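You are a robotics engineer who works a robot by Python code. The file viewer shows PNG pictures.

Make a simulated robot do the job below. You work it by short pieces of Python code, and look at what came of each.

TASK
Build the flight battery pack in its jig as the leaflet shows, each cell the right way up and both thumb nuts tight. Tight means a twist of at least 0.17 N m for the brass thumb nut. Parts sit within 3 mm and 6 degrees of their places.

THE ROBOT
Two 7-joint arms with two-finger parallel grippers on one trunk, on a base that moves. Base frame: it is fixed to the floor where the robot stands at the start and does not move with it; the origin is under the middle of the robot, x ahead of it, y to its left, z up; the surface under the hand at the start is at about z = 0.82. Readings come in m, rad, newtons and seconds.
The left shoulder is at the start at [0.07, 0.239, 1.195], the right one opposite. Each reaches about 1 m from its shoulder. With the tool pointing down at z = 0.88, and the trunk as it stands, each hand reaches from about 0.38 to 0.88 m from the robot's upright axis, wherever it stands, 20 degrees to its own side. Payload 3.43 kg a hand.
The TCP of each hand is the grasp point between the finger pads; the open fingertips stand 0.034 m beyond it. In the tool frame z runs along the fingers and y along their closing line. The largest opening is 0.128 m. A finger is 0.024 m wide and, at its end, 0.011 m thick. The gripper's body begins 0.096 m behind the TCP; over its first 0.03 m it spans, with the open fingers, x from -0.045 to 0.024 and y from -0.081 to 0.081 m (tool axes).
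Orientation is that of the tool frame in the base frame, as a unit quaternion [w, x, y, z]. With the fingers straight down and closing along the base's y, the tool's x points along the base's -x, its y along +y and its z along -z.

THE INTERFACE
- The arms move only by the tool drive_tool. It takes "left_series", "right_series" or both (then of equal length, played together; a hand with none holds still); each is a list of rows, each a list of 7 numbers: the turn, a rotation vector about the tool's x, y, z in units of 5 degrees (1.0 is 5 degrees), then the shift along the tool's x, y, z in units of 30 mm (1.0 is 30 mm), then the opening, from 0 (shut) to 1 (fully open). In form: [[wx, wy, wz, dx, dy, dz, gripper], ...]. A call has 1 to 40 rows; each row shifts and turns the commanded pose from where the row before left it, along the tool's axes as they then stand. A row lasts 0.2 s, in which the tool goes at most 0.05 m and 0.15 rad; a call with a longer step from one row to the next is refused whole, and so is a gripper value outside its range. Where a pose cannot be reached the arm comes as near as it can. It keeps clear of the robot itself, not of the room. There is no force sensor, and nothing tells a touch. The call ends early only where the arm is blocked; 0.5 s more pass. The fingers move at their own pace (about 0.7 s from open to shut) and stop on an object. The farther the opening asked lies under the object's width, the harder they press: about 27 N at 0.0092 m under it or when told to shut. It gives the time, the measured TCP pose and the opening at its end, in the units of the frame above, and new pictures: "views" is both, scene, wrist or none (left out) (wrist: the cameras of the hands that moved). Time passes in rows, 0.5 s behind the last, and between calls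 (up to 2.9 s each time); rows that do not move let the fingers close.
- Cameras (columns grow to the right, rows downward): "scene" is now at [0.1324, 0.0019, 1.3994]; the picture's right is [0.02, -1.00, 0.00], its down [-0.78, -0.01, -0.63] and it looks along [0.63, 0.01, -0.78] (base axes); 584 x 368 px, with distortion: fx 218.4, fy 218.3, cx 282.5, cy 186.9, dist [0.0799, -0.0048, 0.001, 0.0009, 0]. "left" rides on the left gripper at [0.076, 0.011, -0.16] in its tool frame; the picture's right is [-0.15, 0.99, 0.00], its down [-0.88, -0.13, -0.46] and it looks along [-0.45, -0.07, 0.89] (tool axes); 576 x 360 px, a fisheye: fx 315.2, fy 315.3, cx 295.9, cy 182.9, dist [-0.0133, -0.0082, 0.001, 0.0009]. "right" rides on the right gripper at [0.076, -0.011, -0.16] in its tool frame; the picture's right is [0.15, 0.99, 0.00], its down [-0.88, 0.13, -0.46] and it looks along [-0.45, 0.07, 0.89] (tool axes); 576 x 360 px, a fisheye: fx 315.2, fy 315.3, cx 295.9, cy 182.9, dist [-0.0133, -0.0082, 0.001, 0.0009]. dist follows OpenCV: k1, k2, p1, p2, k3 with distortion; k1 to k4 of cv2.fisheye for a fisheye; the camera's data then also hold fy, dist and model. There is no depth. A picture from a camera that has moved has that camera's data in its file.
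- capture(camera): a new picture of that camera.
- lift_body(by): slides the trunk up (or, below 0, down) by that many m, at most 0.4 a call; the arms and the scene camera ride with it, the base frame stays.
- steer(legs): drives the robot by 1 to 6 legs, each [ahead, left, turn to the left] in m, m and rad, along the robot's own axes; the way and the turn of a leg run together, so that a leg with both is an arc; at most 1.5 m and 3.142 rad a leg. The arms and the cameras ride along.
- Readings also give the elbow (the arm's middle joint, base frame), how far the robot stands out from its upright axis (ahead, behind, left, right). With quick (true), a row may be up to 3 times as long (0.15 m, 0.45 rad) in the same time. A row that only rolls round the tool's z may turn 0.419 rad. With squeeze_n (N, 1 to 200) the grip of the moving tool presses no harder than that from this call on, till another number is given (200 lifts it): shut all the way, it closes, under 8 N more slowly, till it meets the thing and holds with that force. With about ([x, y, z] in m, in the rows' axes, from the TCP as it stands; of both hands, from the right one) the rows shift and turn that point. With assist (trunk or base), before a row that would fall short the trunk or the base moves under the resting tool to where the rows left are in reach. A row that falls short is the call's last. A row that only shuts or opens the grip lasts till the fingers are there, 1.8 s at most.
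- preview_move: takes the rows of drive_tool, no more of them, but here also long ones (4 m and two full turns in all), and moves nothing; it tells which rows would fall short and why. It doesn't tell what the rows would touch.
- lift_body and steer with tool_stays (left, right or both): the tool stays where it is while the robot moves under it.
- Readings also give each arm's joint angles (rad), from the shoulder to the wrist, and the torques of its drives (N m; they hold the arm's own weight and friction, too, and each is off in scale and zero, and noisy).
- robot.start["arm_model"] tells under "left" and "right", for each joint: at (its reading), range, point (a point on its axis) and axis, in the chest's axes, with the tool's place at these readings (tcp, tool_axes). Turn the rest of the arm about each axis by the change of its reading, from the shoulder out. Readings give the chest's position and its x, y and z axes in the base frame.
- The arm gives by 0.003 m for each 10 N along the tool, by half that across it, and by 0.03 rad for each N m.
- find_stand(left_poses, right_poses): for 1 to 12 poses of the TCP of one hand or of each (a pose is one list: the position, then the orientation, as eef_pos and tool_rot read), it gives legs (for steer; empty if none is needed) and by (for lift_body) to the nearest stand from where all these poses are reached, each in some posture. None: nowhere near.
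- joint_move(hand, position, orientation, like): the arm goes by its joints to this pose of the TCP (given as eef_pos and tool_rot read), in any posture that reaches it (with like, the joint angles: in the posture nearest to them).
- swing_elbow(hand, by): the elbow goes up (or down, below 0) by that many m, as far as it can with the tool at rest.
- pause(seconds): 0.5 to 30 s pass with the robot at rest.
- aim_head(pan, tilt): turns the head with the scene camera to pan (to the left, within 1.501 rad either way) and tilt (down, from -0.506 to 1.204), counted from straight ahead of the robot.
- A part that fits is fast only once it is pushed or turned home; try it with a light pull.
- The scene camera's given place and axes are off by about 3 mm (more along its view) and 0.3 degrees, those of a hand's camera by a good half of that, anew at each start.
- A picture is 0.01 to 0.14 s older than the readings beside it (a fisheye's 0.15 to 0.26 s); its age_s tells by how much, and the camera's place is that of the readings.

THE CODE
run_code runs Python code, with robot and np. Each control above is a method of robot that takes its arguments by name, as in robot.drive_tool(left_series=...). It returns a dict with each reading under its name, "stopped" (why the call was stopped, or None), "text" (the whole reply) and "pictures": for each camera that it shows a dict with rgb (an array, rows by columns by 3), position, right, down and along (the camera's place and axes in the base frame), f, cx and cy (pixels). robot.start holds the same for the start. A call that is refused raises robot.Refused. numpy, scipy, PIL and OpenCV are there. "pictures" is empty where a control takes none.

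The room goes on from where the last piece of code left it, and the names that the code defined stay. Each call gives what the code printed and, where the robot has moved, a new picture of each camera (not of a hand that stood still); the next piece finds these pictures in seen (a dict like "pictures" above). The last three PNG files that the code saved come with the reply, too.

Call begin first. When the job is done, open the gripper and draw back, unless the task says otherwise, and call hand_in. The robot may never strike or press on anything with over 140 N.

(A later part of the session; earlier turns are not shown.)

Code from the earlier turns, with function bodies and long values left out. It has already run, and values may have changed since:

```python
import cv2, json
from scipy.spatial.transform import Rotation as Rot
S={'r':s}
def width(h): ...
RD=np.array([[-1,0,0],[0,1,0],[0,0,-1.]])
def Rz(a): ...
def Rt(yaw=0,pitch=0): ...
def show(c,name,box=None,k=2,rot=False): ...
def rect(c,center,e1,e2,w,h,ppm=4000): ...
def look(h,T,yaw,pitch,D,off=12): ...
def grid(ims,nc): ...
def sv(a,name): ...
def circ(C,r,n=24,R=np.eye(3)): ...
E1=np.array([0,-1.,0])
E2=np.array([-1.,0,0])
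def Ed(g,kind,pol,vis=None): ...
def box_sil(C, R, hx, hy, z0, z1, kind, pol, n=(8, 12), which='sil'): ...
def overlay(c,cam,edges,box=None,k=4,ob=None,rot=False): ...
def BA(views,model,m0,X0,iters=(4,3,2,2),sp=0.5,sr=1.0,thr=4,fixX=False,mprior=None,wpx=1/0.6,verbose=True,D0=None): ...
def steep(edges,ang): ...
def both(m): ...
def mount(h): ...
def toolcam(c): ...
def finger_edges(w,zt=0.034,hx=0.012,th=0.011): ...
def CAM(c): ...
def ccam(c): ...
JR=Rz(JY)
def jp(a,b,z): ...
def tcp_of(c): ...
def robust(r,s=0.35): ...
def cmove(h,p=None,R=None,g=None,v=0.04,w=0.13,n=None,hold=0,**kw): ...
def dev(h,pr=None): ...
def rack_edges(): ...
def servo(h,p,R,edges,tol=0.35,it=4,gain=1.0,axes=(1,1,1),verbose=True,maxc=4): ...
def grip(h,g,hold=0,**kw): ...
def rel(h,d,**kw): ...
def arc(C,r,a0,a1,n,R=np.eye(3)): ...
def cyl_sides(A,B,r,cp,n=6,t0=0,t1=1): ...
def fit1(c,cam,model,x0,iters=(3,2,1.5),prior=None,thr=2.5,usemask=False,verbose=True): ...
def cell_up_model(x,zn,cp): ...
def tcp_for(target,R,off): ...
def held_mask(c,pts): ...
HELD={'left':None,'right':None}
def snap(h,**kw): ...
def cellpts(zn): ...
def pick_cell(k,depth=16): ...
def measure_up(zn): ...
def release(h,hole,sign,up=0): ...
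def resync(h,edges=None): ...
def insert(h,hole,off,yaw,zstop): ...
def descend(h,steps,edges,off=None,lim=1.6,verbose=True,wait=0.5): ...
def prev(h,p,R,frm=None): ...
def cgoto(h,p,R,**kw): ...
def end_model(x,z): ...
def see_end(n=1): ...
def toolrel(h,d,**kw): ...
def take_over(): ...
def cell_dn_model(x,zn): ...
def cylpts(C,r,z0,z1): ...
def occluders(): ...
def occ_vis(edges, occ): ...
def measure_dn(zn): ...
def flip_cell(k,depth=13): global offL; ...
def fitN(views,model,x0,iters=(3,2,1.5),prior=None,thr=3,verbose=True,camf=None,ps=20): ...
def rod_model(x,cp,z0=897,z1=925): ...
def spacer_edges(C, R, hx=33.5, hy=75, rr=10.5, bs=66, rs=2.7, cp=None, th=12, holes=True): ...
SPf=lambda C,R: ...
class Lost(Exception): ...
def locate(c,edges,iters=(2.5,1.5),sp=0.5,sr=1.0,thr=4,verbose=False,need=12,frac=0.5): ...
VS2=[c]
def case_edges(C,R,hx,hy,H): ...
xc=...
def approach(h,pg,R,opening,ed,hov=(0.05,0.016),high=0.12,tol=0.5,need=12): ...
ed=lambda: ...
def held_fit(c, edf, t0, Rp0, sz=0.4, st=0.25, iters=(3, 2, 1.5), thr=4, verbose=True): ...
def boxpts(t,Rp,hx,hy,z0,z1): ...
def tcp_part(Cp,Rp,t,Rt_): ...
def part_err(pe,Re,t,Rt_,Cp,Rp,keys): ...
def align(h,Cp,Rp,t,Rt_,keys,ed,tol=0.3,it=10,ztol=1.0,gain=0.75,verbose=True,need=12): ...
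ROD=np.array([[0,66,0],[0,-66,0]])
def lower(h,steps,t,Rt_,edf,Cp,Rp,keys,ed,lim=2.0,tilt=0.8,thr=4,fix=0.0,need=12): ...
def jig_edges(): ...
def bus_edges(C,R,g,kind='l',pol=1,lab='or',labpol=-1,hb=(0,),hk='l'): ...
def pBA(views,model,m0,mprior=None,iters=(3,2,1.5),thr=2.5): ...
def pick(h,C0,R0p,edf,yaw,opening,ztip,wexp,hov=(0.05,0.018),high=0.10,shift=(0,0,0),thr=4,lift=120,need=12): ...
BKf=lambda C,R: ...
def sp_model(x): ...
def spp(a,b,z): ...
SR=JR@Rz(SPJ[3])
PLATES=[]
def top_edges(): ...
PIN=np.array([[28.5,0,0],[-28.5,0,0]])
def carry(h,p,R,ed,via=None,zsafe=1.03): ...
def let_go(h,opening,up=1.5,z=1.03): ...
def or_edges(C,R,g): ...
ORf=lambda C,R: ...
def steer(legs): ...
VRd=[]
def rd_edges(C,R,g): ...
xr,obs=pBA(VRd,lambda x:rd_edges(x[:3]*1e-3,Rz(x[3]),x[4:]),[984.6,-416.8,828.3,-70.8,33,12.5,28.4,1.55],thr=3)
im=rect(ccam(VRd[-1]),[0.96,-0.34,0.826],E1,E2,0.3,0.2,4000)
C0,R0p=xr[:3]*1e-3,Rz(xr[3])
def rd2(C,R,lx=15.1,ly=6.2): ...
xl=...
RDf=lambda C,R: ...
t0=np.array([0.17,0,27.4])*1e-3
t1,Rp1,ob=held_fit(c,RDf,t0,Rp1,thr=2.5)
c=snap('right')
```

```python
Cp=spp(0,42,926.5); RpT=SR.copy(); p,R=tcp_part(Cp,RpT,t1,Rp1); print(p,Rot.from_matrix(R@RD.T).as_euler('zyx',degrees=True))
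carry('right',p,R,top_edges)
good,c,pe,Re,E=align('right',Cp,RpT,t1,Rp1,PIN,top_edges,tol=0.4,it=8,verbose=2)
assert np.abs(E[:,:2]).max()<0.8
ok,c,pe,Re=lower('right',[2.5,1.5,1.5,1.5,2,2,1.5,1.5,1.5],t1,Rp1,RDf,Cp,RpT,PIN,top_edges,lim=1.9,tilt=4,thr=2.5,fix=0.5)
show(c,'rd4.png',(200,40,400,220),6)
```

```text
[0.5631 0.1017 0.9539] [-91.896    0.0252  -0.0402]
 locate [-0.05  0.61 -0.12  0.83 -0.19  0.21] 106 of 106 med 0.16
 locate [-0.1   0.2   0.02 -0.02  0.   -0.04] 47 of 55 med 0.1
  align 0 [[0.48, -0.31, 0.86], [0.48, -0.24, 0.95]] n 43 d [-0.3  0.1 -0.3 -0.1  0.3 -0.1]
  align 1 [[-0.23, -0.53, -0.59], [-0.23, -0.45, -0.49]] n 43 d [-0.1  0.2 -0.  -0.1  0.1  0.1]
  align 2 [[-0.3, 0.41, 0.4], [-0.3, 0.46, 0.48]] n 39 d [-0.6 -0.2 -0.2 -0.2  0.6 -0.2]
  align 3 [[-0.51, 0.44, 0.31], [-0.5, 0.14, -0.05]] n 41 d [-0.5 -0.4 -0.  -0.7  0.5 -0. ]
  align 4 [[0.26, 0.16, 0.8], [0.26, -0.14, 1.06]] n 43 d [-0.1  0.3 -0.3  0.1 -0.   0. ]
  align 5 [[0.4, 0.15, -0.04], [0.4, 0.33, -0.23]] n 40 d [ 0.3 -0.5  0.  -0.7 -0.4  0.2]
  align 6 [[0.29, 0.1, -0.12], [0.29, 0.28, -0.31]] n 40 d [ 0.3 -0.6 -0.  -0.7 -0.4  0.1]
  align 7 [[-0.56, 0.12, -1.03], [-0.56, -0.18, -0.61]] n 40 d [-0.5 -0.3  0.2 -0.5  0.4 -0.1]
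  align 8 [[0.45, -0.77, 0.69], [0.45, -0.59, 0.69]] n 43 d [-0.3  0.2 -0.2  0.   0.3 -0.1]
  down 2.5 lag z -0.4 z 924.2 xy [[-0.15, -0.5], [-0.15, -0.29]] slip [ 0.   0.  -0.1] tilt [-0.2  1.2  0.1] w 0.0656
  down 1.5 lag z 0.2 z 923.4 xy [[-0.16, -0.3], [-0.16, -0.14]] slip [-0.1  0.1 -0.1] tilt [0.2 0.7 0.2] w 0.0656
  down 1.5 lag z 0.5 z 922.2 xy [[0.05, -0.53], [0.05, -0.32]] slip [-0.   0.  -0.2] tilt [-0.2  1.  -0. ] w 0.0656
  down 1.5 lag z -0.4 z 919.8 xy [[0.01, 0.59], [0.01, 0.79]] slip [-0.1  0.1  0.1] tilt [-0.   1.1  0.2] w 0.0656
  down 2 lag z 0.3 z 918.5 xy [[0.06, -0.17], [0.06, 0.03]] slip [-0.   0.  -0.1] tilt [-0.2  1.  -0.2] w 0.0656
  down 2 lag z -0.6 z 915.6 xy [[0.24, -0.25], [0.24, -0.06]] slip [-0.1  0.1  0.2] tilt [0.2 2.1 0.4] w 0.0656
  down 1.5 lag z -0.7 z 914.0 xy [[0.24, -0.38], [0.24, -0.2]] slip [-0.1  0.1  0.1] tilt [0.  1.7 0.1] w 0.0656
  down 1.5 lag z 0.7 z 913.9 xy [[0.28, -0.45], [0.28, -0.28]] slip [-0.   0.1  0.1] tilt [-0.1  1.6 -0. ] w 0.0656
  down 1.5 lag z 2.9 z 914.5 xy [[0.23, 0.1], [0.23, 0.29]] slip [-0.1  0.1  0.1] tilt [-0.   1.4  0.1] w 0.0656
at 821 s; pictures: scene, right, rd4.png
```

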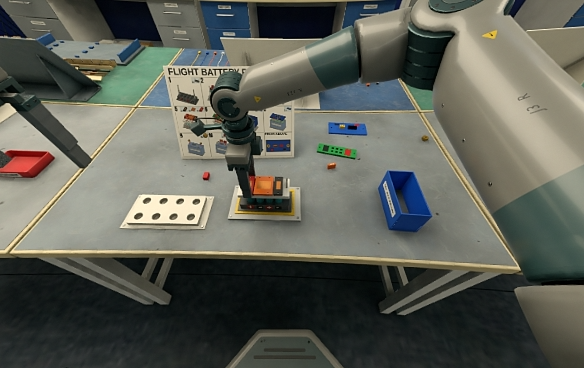

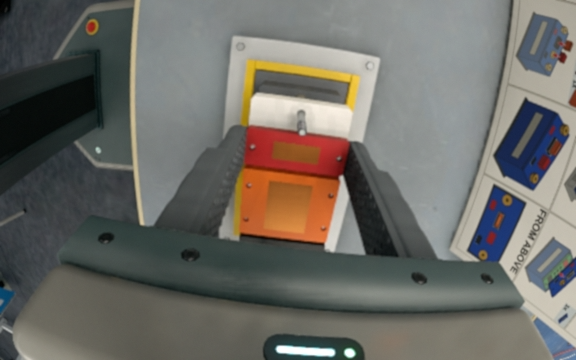

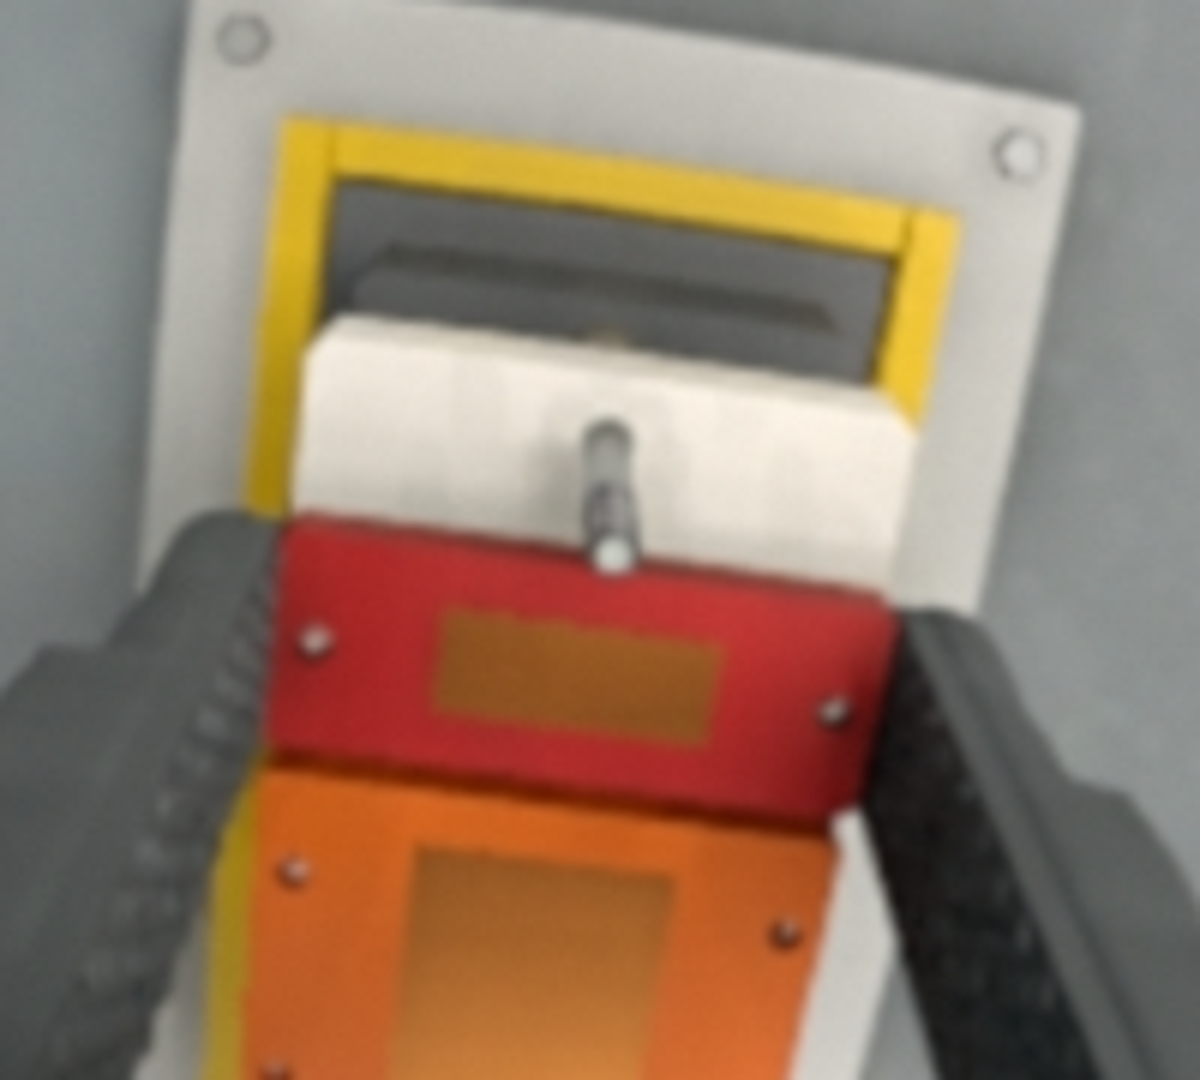

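```python
let_go('right',80,up=2.5)
PLATES.append(np.array([spp(a,b,z) for a in(-34,34) for b in(28,55.5) for z in(905,915)]))
resync('right',top_edges)
p,R=look('right',jp(0,0,905),0,45,0.27); assert cgoto('right',[0.55,0.05,1.03],Rt(-20,10),g=1.0); print(p); assert cgoto('right',p+[-0.01,0,0.01],R)
c=snap('right'); show(c,'pl.png',(170,20,420,200),6,rot=True)
PC=np.array([0.80,-0.212,0.825]); VG=[]
assert cgoto('right',[0.6,-0.1,1.05],Rt(-10,10))
for yaw,pitch,D in [(-20,25,0.3),(-20,5,0.29),(-70,20,0.29),(-110,5,0.29)]:
    p,R=look('right',PC,yaw,pitch,D); print(p)
    if cgoto('right',p,R): VG.append(snap('right'))
sv(grid([rect(ccam(c),PC,E1,E2,0.18,0.12,4500) for c in VG],2),'pc.png')
```

```text
[0.5024 0.0569 0.9927]
[ 0.7572 -0.2007  0.9517]
[ 0.8034 -0.217   0.9496]
[ 0.7873 -0.1873  0.9466]
[ 0.795  -0.2154  0.9496]
at 841 s; pictures: scene, right, pl.png, pc.png
```

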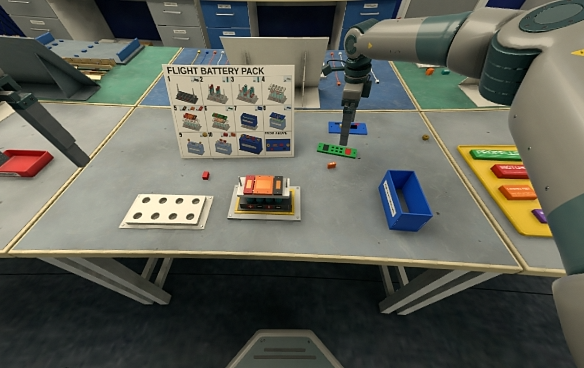

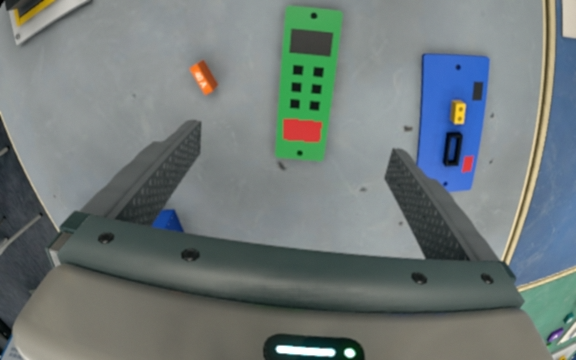

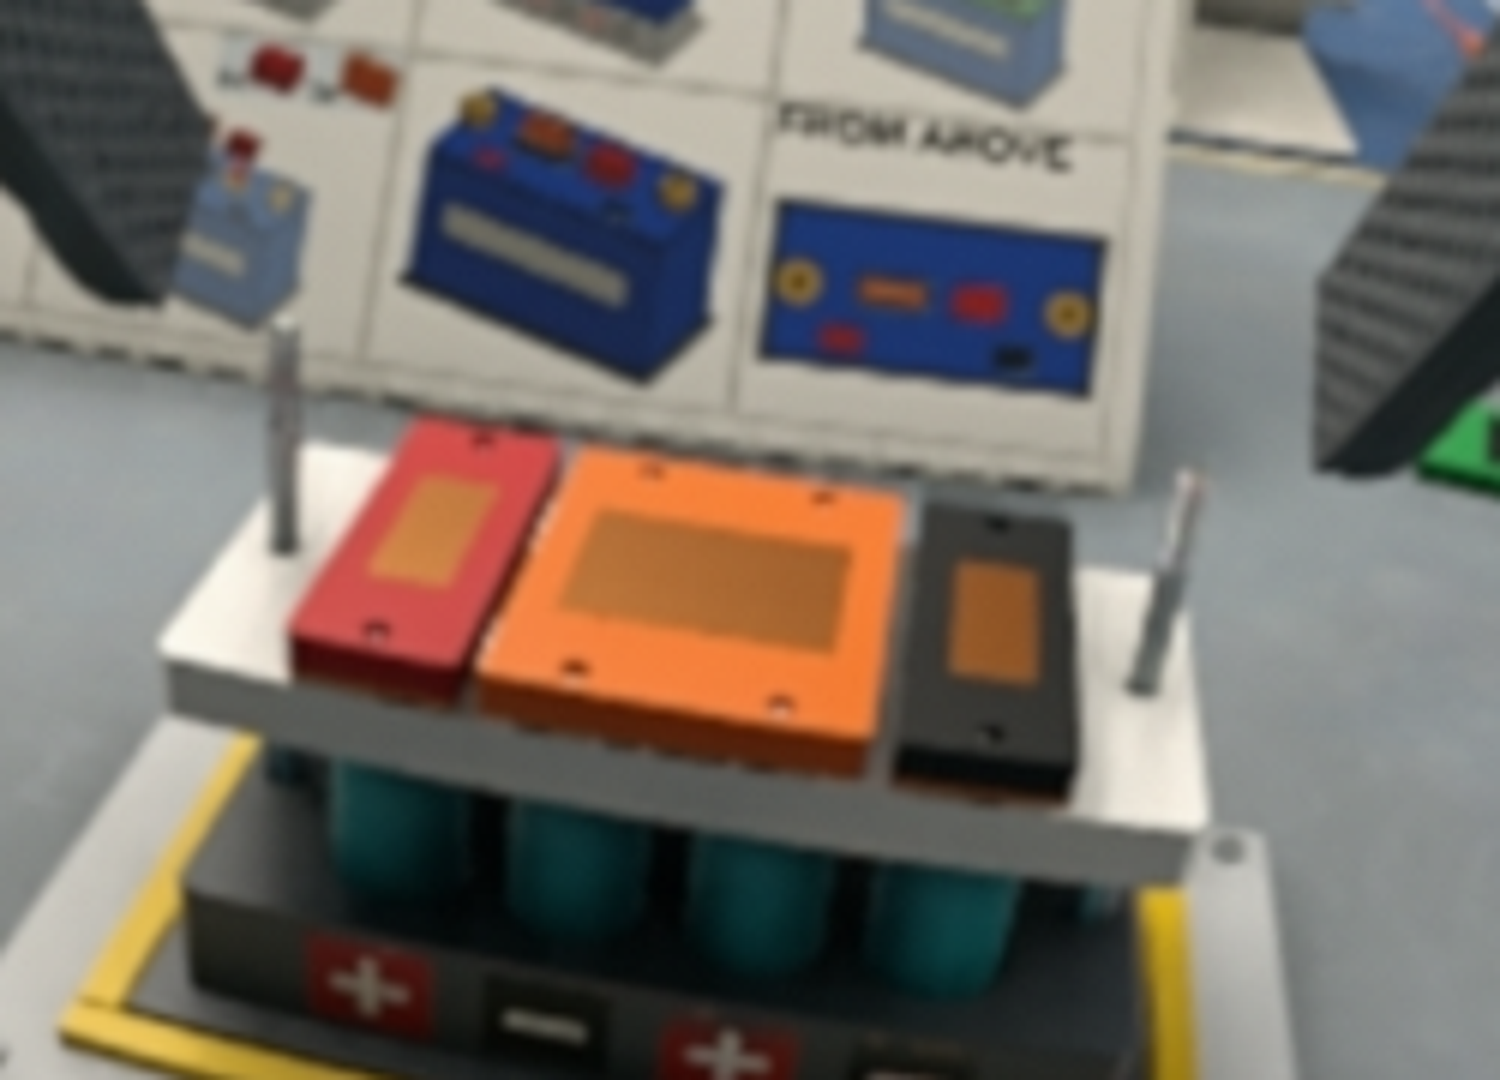

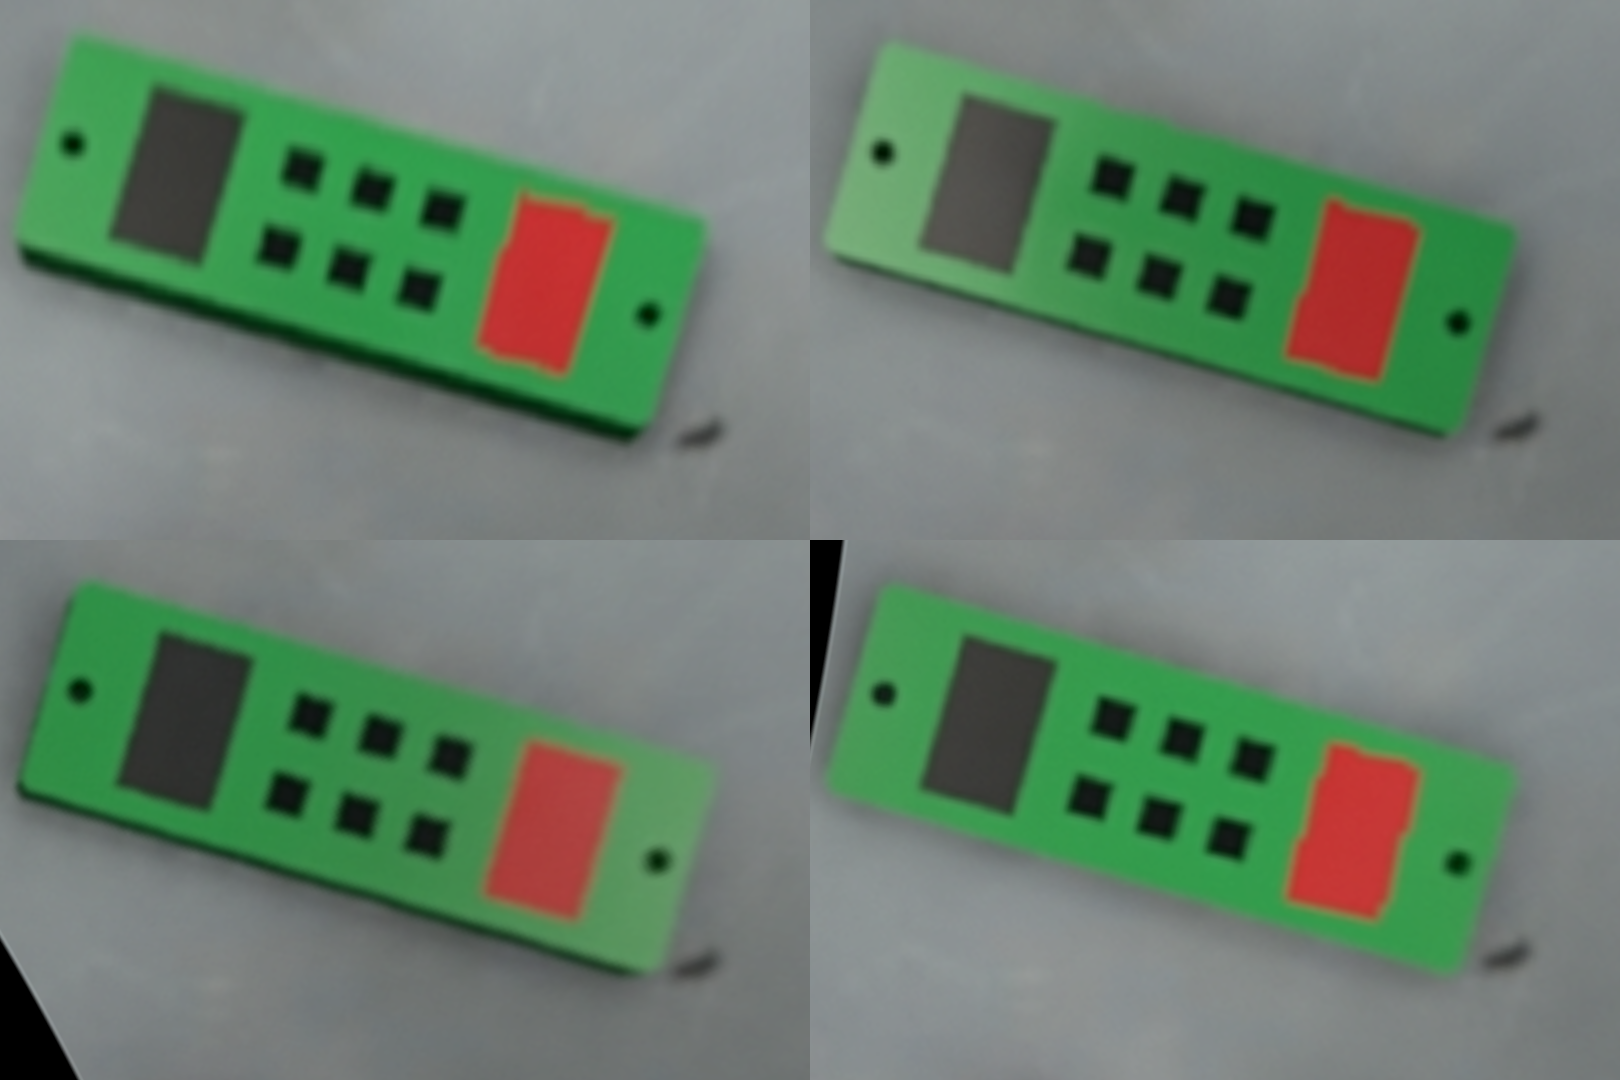

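```python
for yaw,pitch,D in [(-110,-22,0.28),(-170,12,0.28)]:
    p,R=look('right',PC+[0,0.01,0],yaw,pitch,D); print(p)
    if cgoto('right',p,R): VG.append(snap('right'))
def pcb_edges(C,R,g,holes=True):
    hx,hy,bs,rs,pb,px,py,ca,cb,cs=g; m_=lambda *v:C+R@np.array(v)*1e-3
    out=box_sil(C,R,hx*1e-3,hy*1e-3,0,0,'grn',-1,n=(8,14),which='far')
    out+=box_sil(m_(0,-pb,0),R,px*1e-3,py*1e-3,0,0,'g',1,n=(8,5),which='top')
    out+=box_sil(m_(0,pb,0),R,px*1e-3,py*1e-3,0,0,'red',-1,n=(8,5),which='top')
    for a in(ca,-ca):
        for b in(-cb,0,cb):
            for e in box_sil(m_(a,b,0),R,cs*1e-3,cs*1e-3,0,0,'g',1,n=(4,4),which='top'):
                out.append(dict(e,P=e['P'][1:3],T=e['T'][1:3],O=e['O'][1:3]))
    if holes:
        for b in(bs,-bs): out.append(Ed(circ(m_(0,b,0),rs*1e-3,14,R),'g',1))
    return out
xg,obs=pBA(VG,lambda x:pcb_edges(x[:3]*1e-3,Rz(x[3]),x[4:]),[808.2,-202.4,827.5,163.6,24,74,66,2.6,42,17.5,10.5,9,16,4],thr=3,iters=(4,2.5,1.5))
sv(grid([overlay(c,CAM(c),pcb_edges(xg[:3]*1e-3,Rz(xg[3]),xg[4:]),k=3,ob=o) for c,o in zip(VG,obs)],3),'pc2.png')
fitN(VG,lambda x,cp:box_sil(xg[:3]*1e-3,Rz(xg[3]),xg[4]*1e-3,xg[5]*1e-3,-x[0]*1e-3,0,'r',1),[7],thr=3);
```

```text
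[ 0.777  -0.2566  0.9239]
[ 0.8057 -0.198   0.9401]
m [ 806.4  -202.11  827.84  163.57   23.96   72.98   65.91    2.37   41.94   17.85   10.84    9.     15.98    4.09]
sd [0.26 0.25 0.64 0.05 0.08 0.18 0.16 0.05 0.11 0.08 0.05 0.05 0.07 0.04]
med [0.1, 0.11, 0.1, 0.09, 0.12, 0.09] [158, 158, 150, 164, 172, 158]
 fit [7.72] sd [0.28] n 189 med 0.24
at 846 s; pictures: scene, right, pc2.png
```

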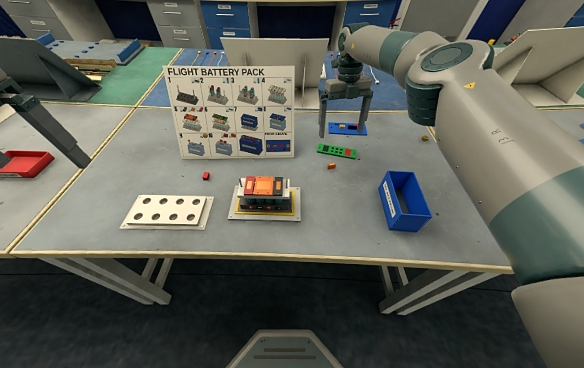

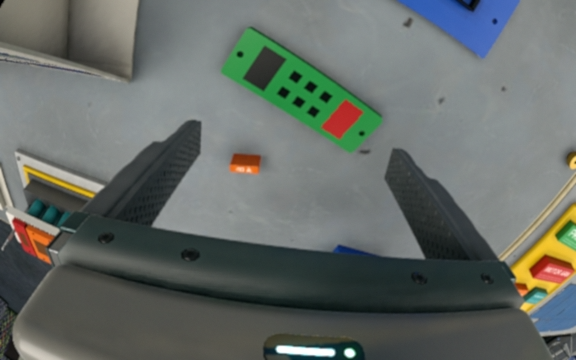

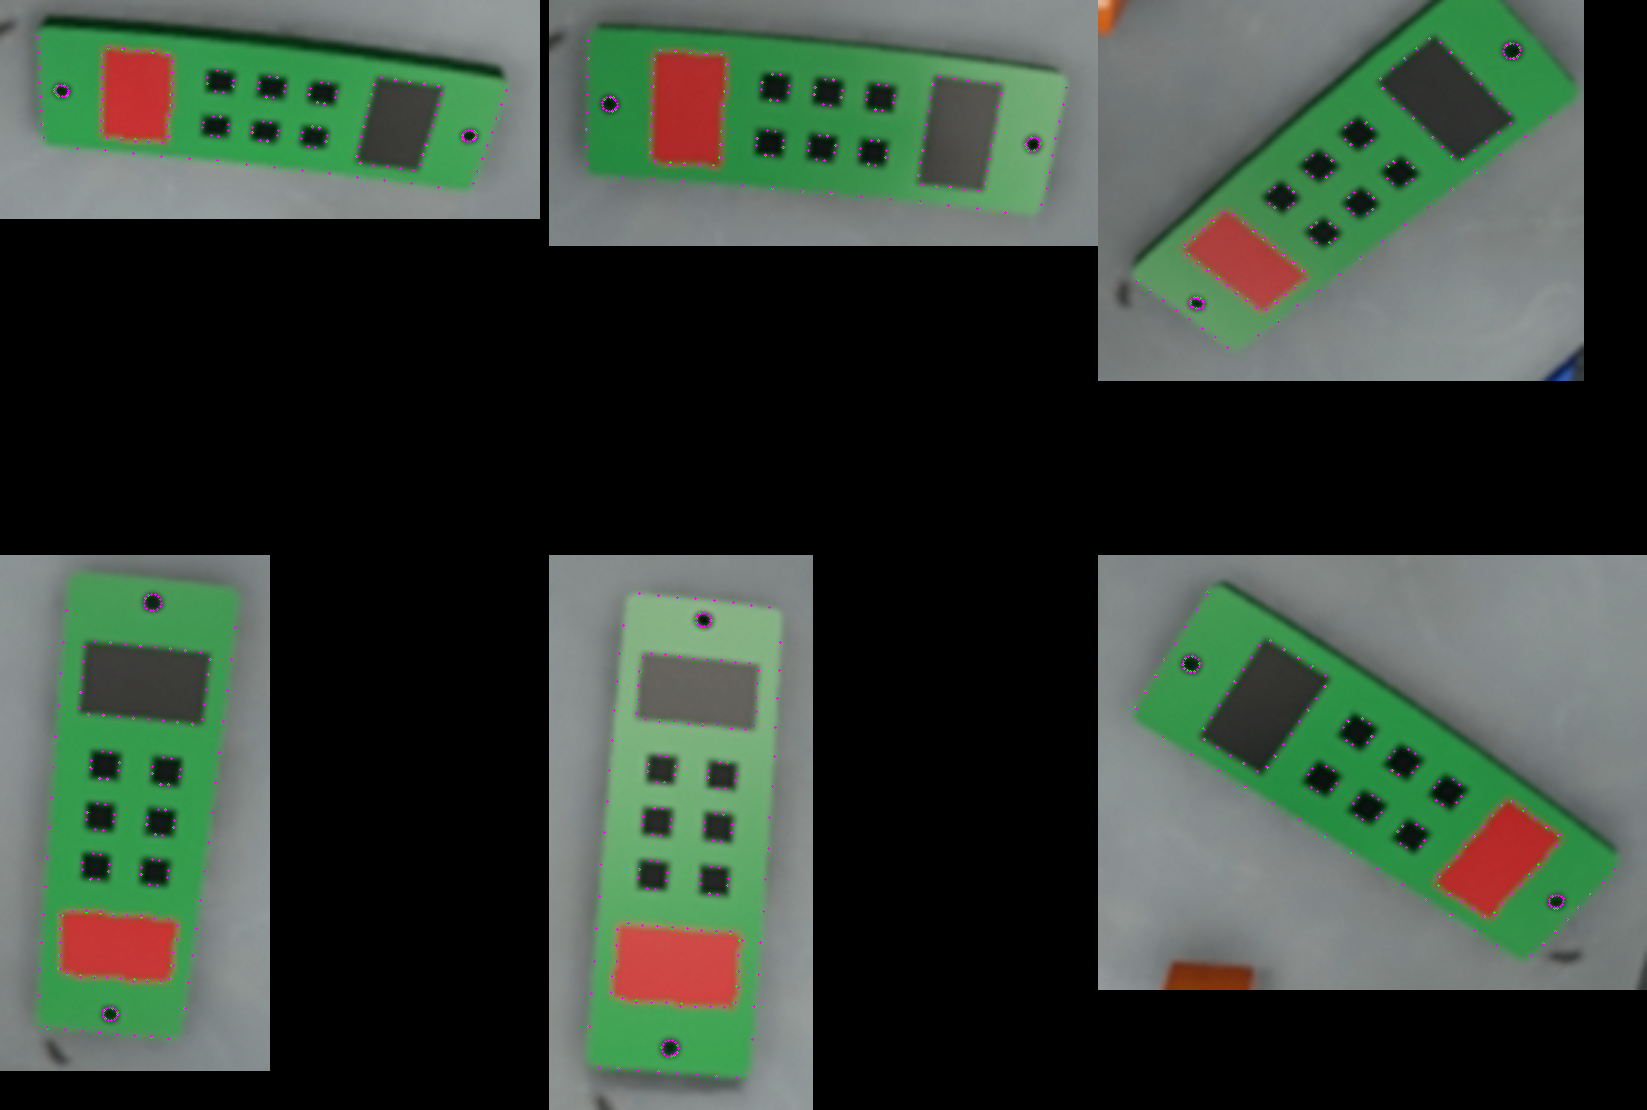

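```python
PCf=lambda C,R:pcb_edges(C,R,xg[4:],holes=False)
C0,R0p=xg[:3]*1e-3,Rz(xg[3]); resync('right')
t1,Rp1,c,ob=pick('right',C0,R0p,PCf,xg[3]-270,62,C0[2]-0.0058,47.7,thr=3,hov=(0.045,0.018),high=0.08,lift=120)
sv(overlay(c,toolcam(c),PCf(t1,Rp1),k=4,ob=ob),'pc3.png')
HELD['right']=boxpts(t1,Rp1,25,74.5,-9,1)
assert cgoto('right',[0.66,-0.18,1.04],Rt(-130,0),v=0.03)
assert cgoto('right',[0.6,-0.12,1.04],Rt(-200,0),v=0.03,w=0.11)
Cp=jp(-0.1,-0.1,956); RpT=JR.copy(); p,R=tcp_part(Cp,RpT,t1,Rp1); print(p,Rot.from_matrix(R@RD.T).as_euler('zyx',degrees=True))
print(prev('right',p+[0,0,0.04],R)); print(S['r']['right_joint angles'])
```

```text
hover 0.045 err [0.43 0.46 0.22] [ 0.08 -0.04 -0.13] d [ 0.6  0.2  0.1  0.1 -0.5  0.1] n 136
 hover 0.018 err [-0.4   0.07  0.77] [ 0.01  0.05 -0.14] d [ 0.2 -0.  -0.5  0.3 -0.2  0.4] n 136
 down err [-1.04 -0.8  -0.47] [ 0.02  0.09 -0.11]
 width 0.0474 t0 [ 1.07  0.81 27.73]
 fit [-0.02  0.11 -0.06  0.   -0.04 -0.01] n 129 / 144 med 0.14
 fit [-0.06  0.12  0.13  0.01  0.    0.04] n 129 / 144 med 0.15
 in hand [ 1.01  0.12 27.85] w 0.0474
[0.562  0.0603 0.9839] [87.9445 -0.0806  0.0032]
every row is in reach
[2.178, 0.414, -2.211, 1.831, -1.08, 1.131, 1.47]
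at 867 s; pictures: scene, right, pc3.png
```

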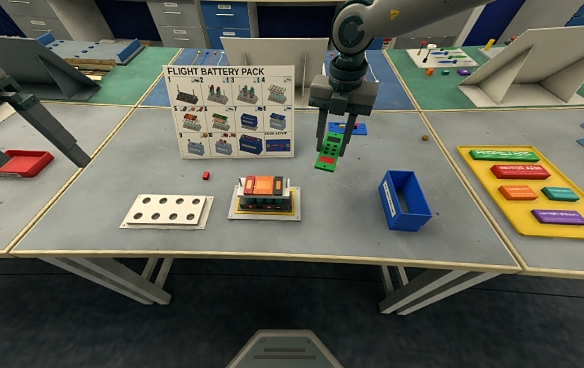

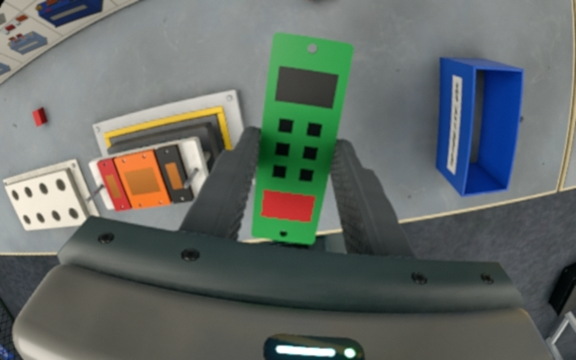

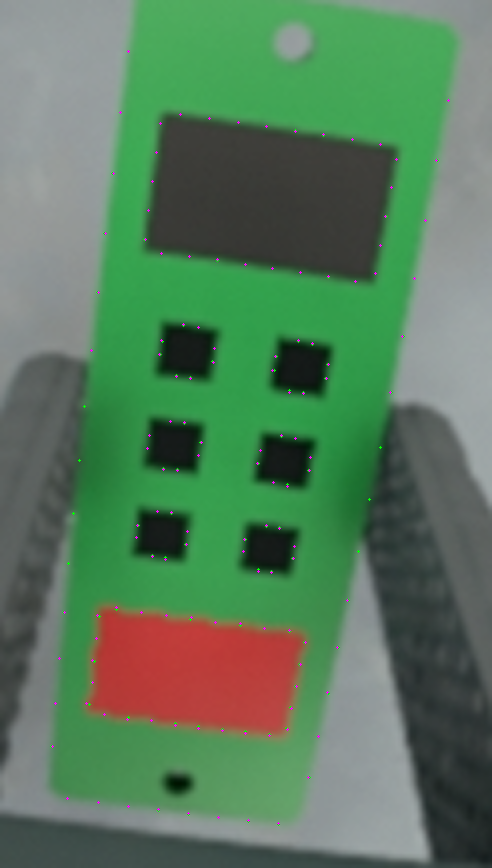

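```python
carry('right',p,R,top_edges)
good,c,pe,Re,E=align('right',Cp,RpT,t1,Rp1,ROD,top_edges,tol=0.4,it=8,verbose=2)
print(S['r']['right_joint angles'])
sv(overlay(c,CAM(c),top_edges(),k=4,ob=c['ob'],box=(170,0,440,260)),'pc4.png')
```

```text
locate [ 0.18  0.46 -0.01  0.67 -0.26 -0.07] 40 of 40 med 0.13
 locate [ 0.25  0.22 -0.1   0.28 -0.31  0.11] 38 of 38 med 0.12
  align 0 [[0.36, 0.01, -0.04], [0.97, 0.01, -0.17]] n 36 d [-0.6  0.6 -0.2  0.7  0.8  0.2]
  align 1 [[-0.01, -0.12, -0.23], [-0.9, -0.12, -0.28]] n 38 d [ 0.1  0.2 -0.1  0.3 -0.1  0.1]
  align 2 [[-0.35, 0.07, -0.37], [0.08, 0.07, -0.19]] n 37 d [ 0.3  0.3 -0.2  0.3 -0.4  0.1]
[2.218, -0.082, -2.346, 1.723, -0.815, 0.827, 2.826]
at 876 s; pictures: scene, right, pc4.png
```

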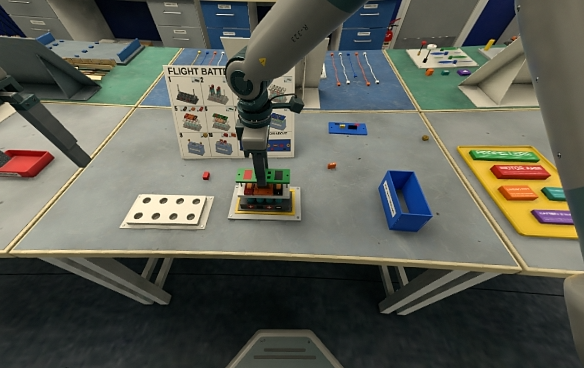

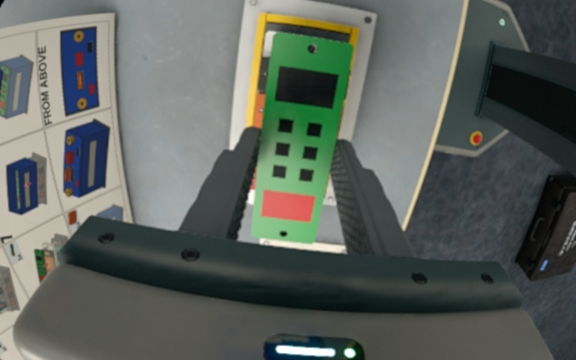

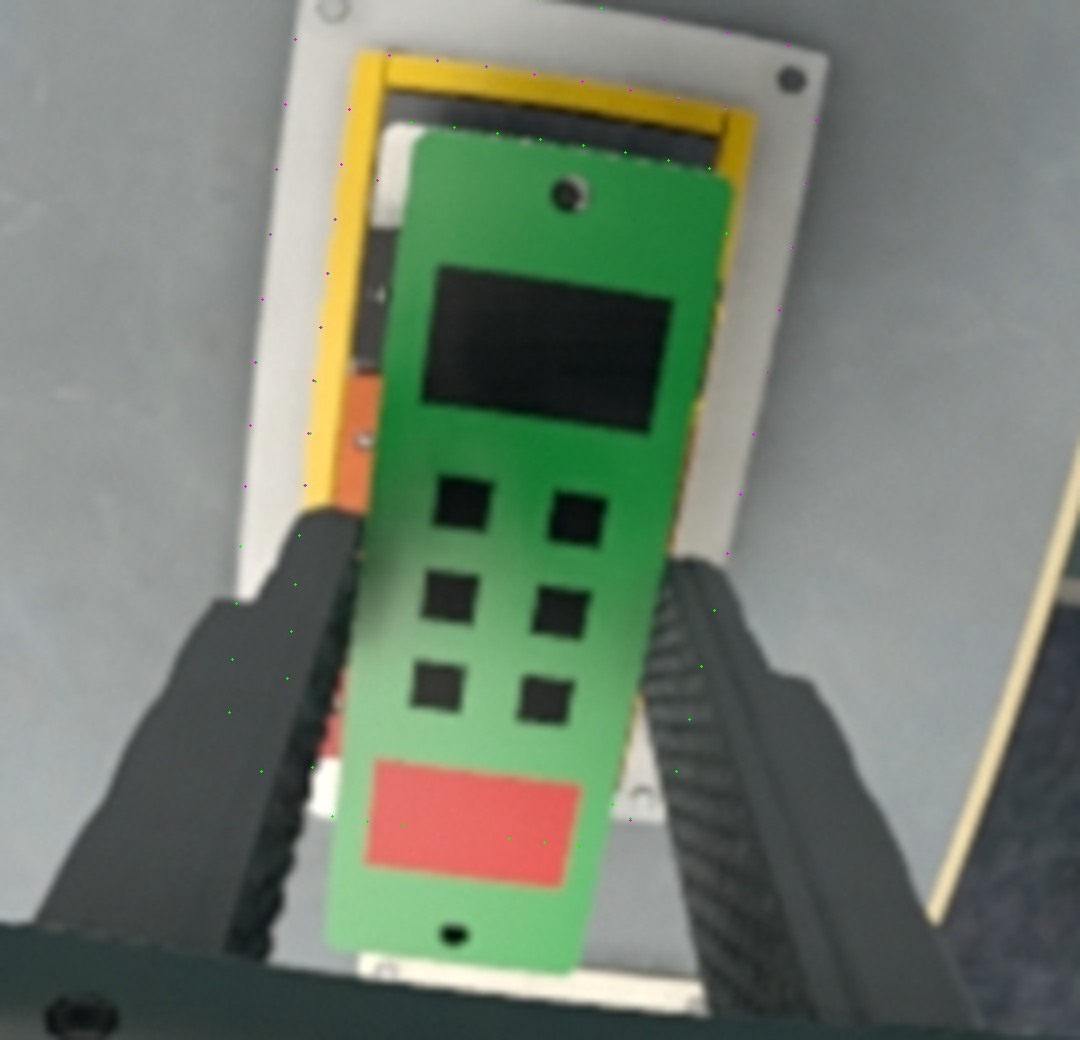

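```python
ok,c,pe,Re=lower('right',[2,2,2,2,3,4],t1,Rp1,PCf,Cp,RpT,ROD,top_edges,lim=2.0,tilt=1.2,thr=3,fix=0.4)
show(c,'pc4.png',(200,0,420,260),4)
if ok:
    ok,c,pe,Re=lower('right',[7,7,3,2,1.5,1.5],t1,Rp1,PCf,Cp,RpT,ROD,top_edges,lim=2.0,tilt=1.5,thr=3,fix=0.4)
    show(c,'pc5.png',(200,0,420,260),4)
```

```text
down 2 lag z -0.3 z 953.4 xy [[0.65, 0.15], [1.04, 0.15]] slip [ 0.  -0.   0.1] tilt [ 0.1 -0.2  0. ] w 0.0474
  down 2 lag z -1.2 z 950.5 xy [[-0.18, -0.01], [0.28, -0.01]] slip [0.  0.  0.1] tilt [ 0.1 -0.  -0. ] w 0.0474
  down 2 lag z 0.5 z 950.2 xy [[-0.29, 0.29], [0.18, 0.29]] slip [-0.   0.   0.2] tilt [ 0.1 -0.2  0. ] w 0.0474
  down 2 lag z 0.2 z 947.9 xy [[-0.15, 0.21], [0.08, 0.21]] slip [-0.   0.   0.1] tilt [-0.  -0.3 -0. ] w 0.0474
  down 3 lag z -0.2 z 944.5 xy [[-0.04, 0.36], [0.29, 0.36]] slip [-0.   0.   0.1] tilt [-0.2 -0.4  0. ] w 0.0474
  down 4 lag z 0.1 z 940.8 xy [[-0.09, 0.34], [0.21, 0.34]] slip [-0.  -0.   0.1] tilt [-0.2 -0.3 -0. ] w 0.0474
  down 7 lag z 1.3 z 935.2 xy [[-0.11, 0.06], [0.26, 0.07]] slip [0. 0. 0.] tilt [-0.2 -0.2 -0. ] w 0.0474
  down 7 lag z -1.0 z 925.9 xy [[-0.04, -0.11], [0.21, -0.11]] slip [ 0.1  0.  -0.1] tilt [-0.1 -0.1 -0. ] w 0.0474
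  down 3 lag z 0.2 z 924.0 xy [[0.01, -0.04], [0.34, -0.04]] slip [ 0.  0. -0.] tilt [-0.3 -0.1 -0. ] w 0.0474
  down 2 lag z -0.0 z 921.8 xy [[-0.32, -0.07], [0.0, -0.07]] slip [ 0.1  0.  -0.1] tilt [-0.1 -0.1 -0. ] w 0.0474
  down 1.5 lag z 1.5 z 921.8 xy [[-0.17, -0.06], [0.13, -0.06]] slip [ 0.1  0.  -0.1] tilt [-0.1 -0.1 -0. ] w 0.0474
  down 1.5 lag z 2.7 z 921.5 xy [[0.04, -0.22], [0.36, -0.22]] slip [ 0.1 -0.  -0.2] tilt [-0.1 -0.1 -0. ] w 0.0474
at 891 s; pictures: scene, right, pc4.png, pc5.png
```

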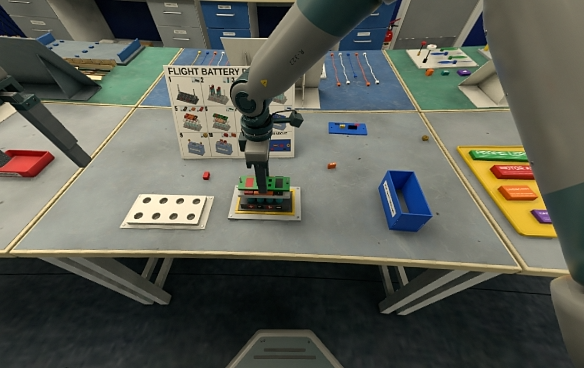

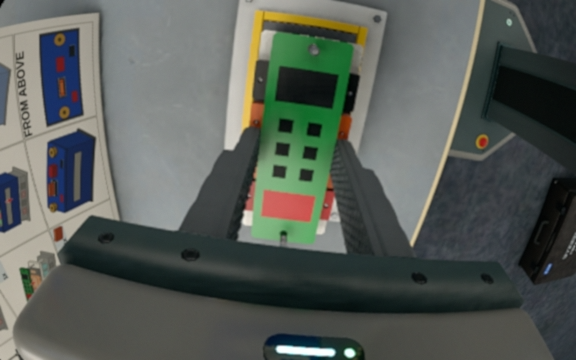

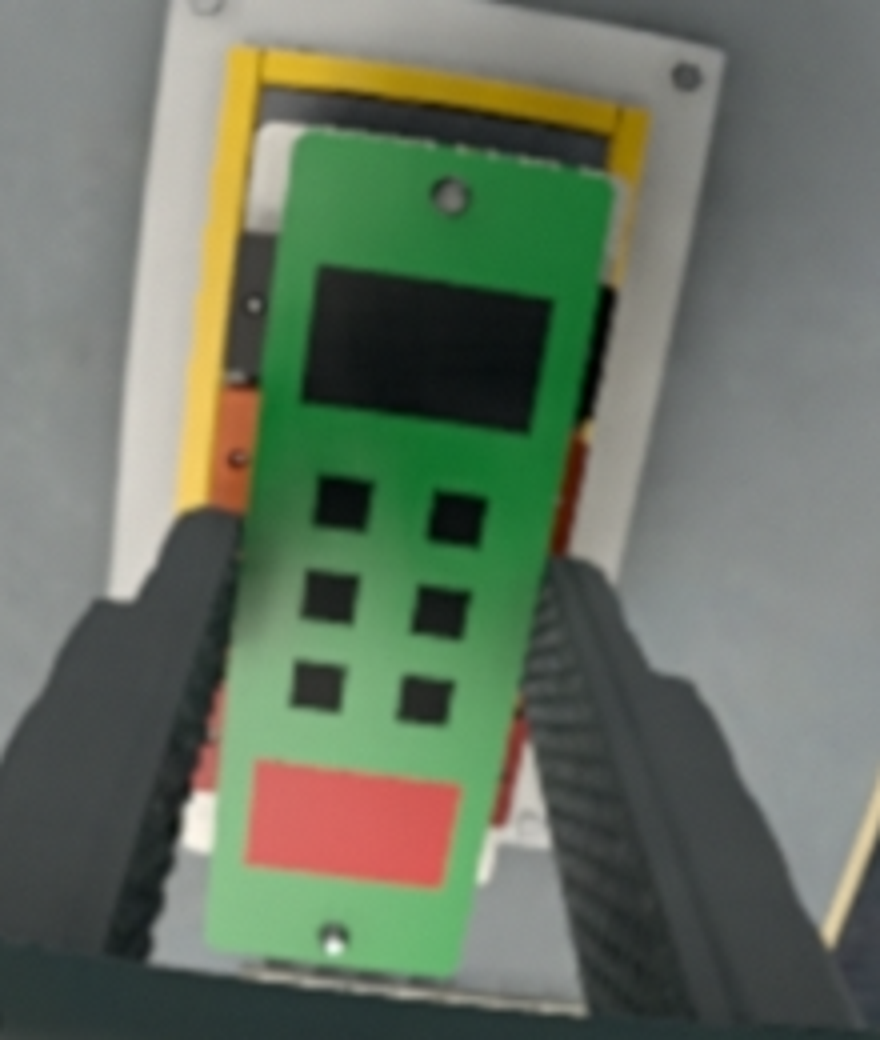

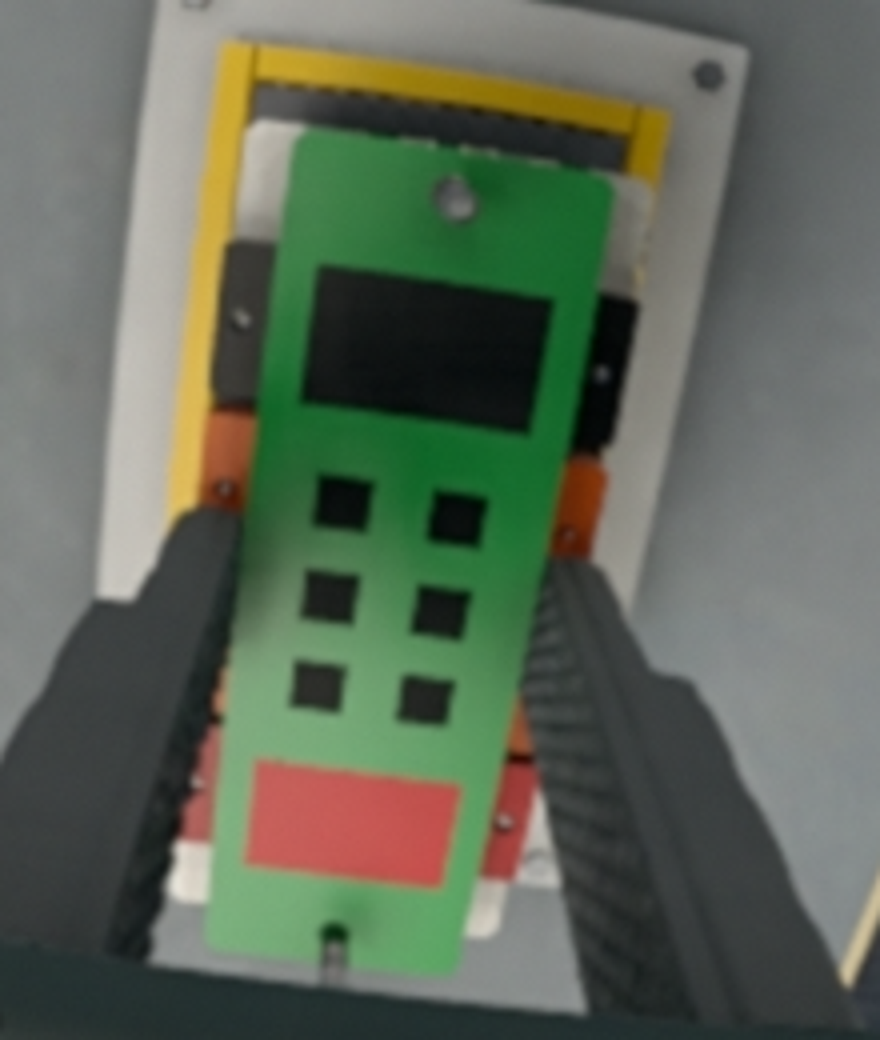

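```python
let_go('right',62,up=2.5)
PLATES.append(np.array([jp(a,b,z) for a in(-25,25) for b in(-74,74) for z in(914,922.5)]))
resync('right',top_edges)
VQ=[]
for yaw,pitch,D in [(-240,10,0.28),(-180,20,0.28),(-130,0,0.28),(-90,20,0.28),(-20,25,0.28)]:
    p,R=look('right',jp(0,0,915),yaw,pitch,D)
    if cgoto('right',p,R,g=1.0): c=snap('right'); locate(c,top_edges()); VQ.append(c)
TE=top_edges()
rods_occ=[cylpts(jp(0,b,0),0.004,0.922,0.945) for b in(66,-66)]
xq,obs=pBA(VQ,lambda x:pcb_edges(jp(*x[:3]),JR@Rz(x[3]),xg[4:],holes=False)+TE,[0,0,921.7,0],thr=3,iters=(2,1.5))
def pcb_ref(): return steep(occ_vis(pcb_edges(jp(*xq[:3]),JR@Rz(xq[3]),xg[4:],holes=False),rods_occ),55)
VK=[]
assert cgoto('right',[0.55,-0.2,1.06],Rt(-60,0))
for yaw,pitch,D in [(-85,15,0.3),(-90,-15,0.3),(-140,10,0.3),(-184,15,0.3),(-184,-8,0.3)]:
    p,R=look('right',[0.545,-0.342,0.89],yaw,pitch,D)
    if cgoto('right',p,R): VK.append(snap('right'))
def case2(C,R,g):
    hx,hy,H,ix,iy=g
    out=case_edges(C,R,hx,hy,H)
    # inner bottom edges, seen through the top opening
    for e in box_sil(C+R@[0,0,-H*1e-3],R,ix*1e-3,iy*1e-3,0,0,'blu',1,n=(10,10),which='top'):
        P=e['P']
        def vis(cp,P=P):
            q=(P-C)@R; o=(cp-C)@R; t=(0-q[:,2])/(o[2]-q[:,2]); h_=q+(o-q)*t[:,None]
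            return (np.abs(h_[:,0])<ix*1e-3-0.002)&(np.abs(h_[:,1])<iy*1e-3-0.002)
        e['vis']=vis; out.append(e)
    return out
xc2,obs=pBA(VK+VS2[1:],lambda x:case2(x[:3]*1e-3,Rz(x[3]),x[4:]),list(xc)+[34,74.7],thr=3,iters=(3,2,1.5))
sv(grid([overlay(c,CAM(c),case2(xc2[:3]*1e-3,Rz(xc2[3]),xc2[4:]),k=3,ob=o) for c,o in zip(VK,obs)],3),'cs2.png')
```

```text
m [  0.06  -0.74 921.81   0.12]
sd [0.08 0.1  0.2  0.07]
med [0.12, 0.14, 0.12, 0.12, 0.19] [165, 169, 198, 174, 176]
m [ 544.77 -342.72  905.72  -94.22   36.98   77.91   84.2    33.7    74.76]
sd [0.21 0.23 0.61 0.06 0.1  0.17 0.44 0.11 0.19]
med [0.08, 0.11, 0.08, 0.1, 0.08, 0.15, 0.08, 0.13, 0.1] [60, 80, 57, 67, 80, 64, 64, 58, 80]
at 922 s; pictures: scene, right, cs2.png
```

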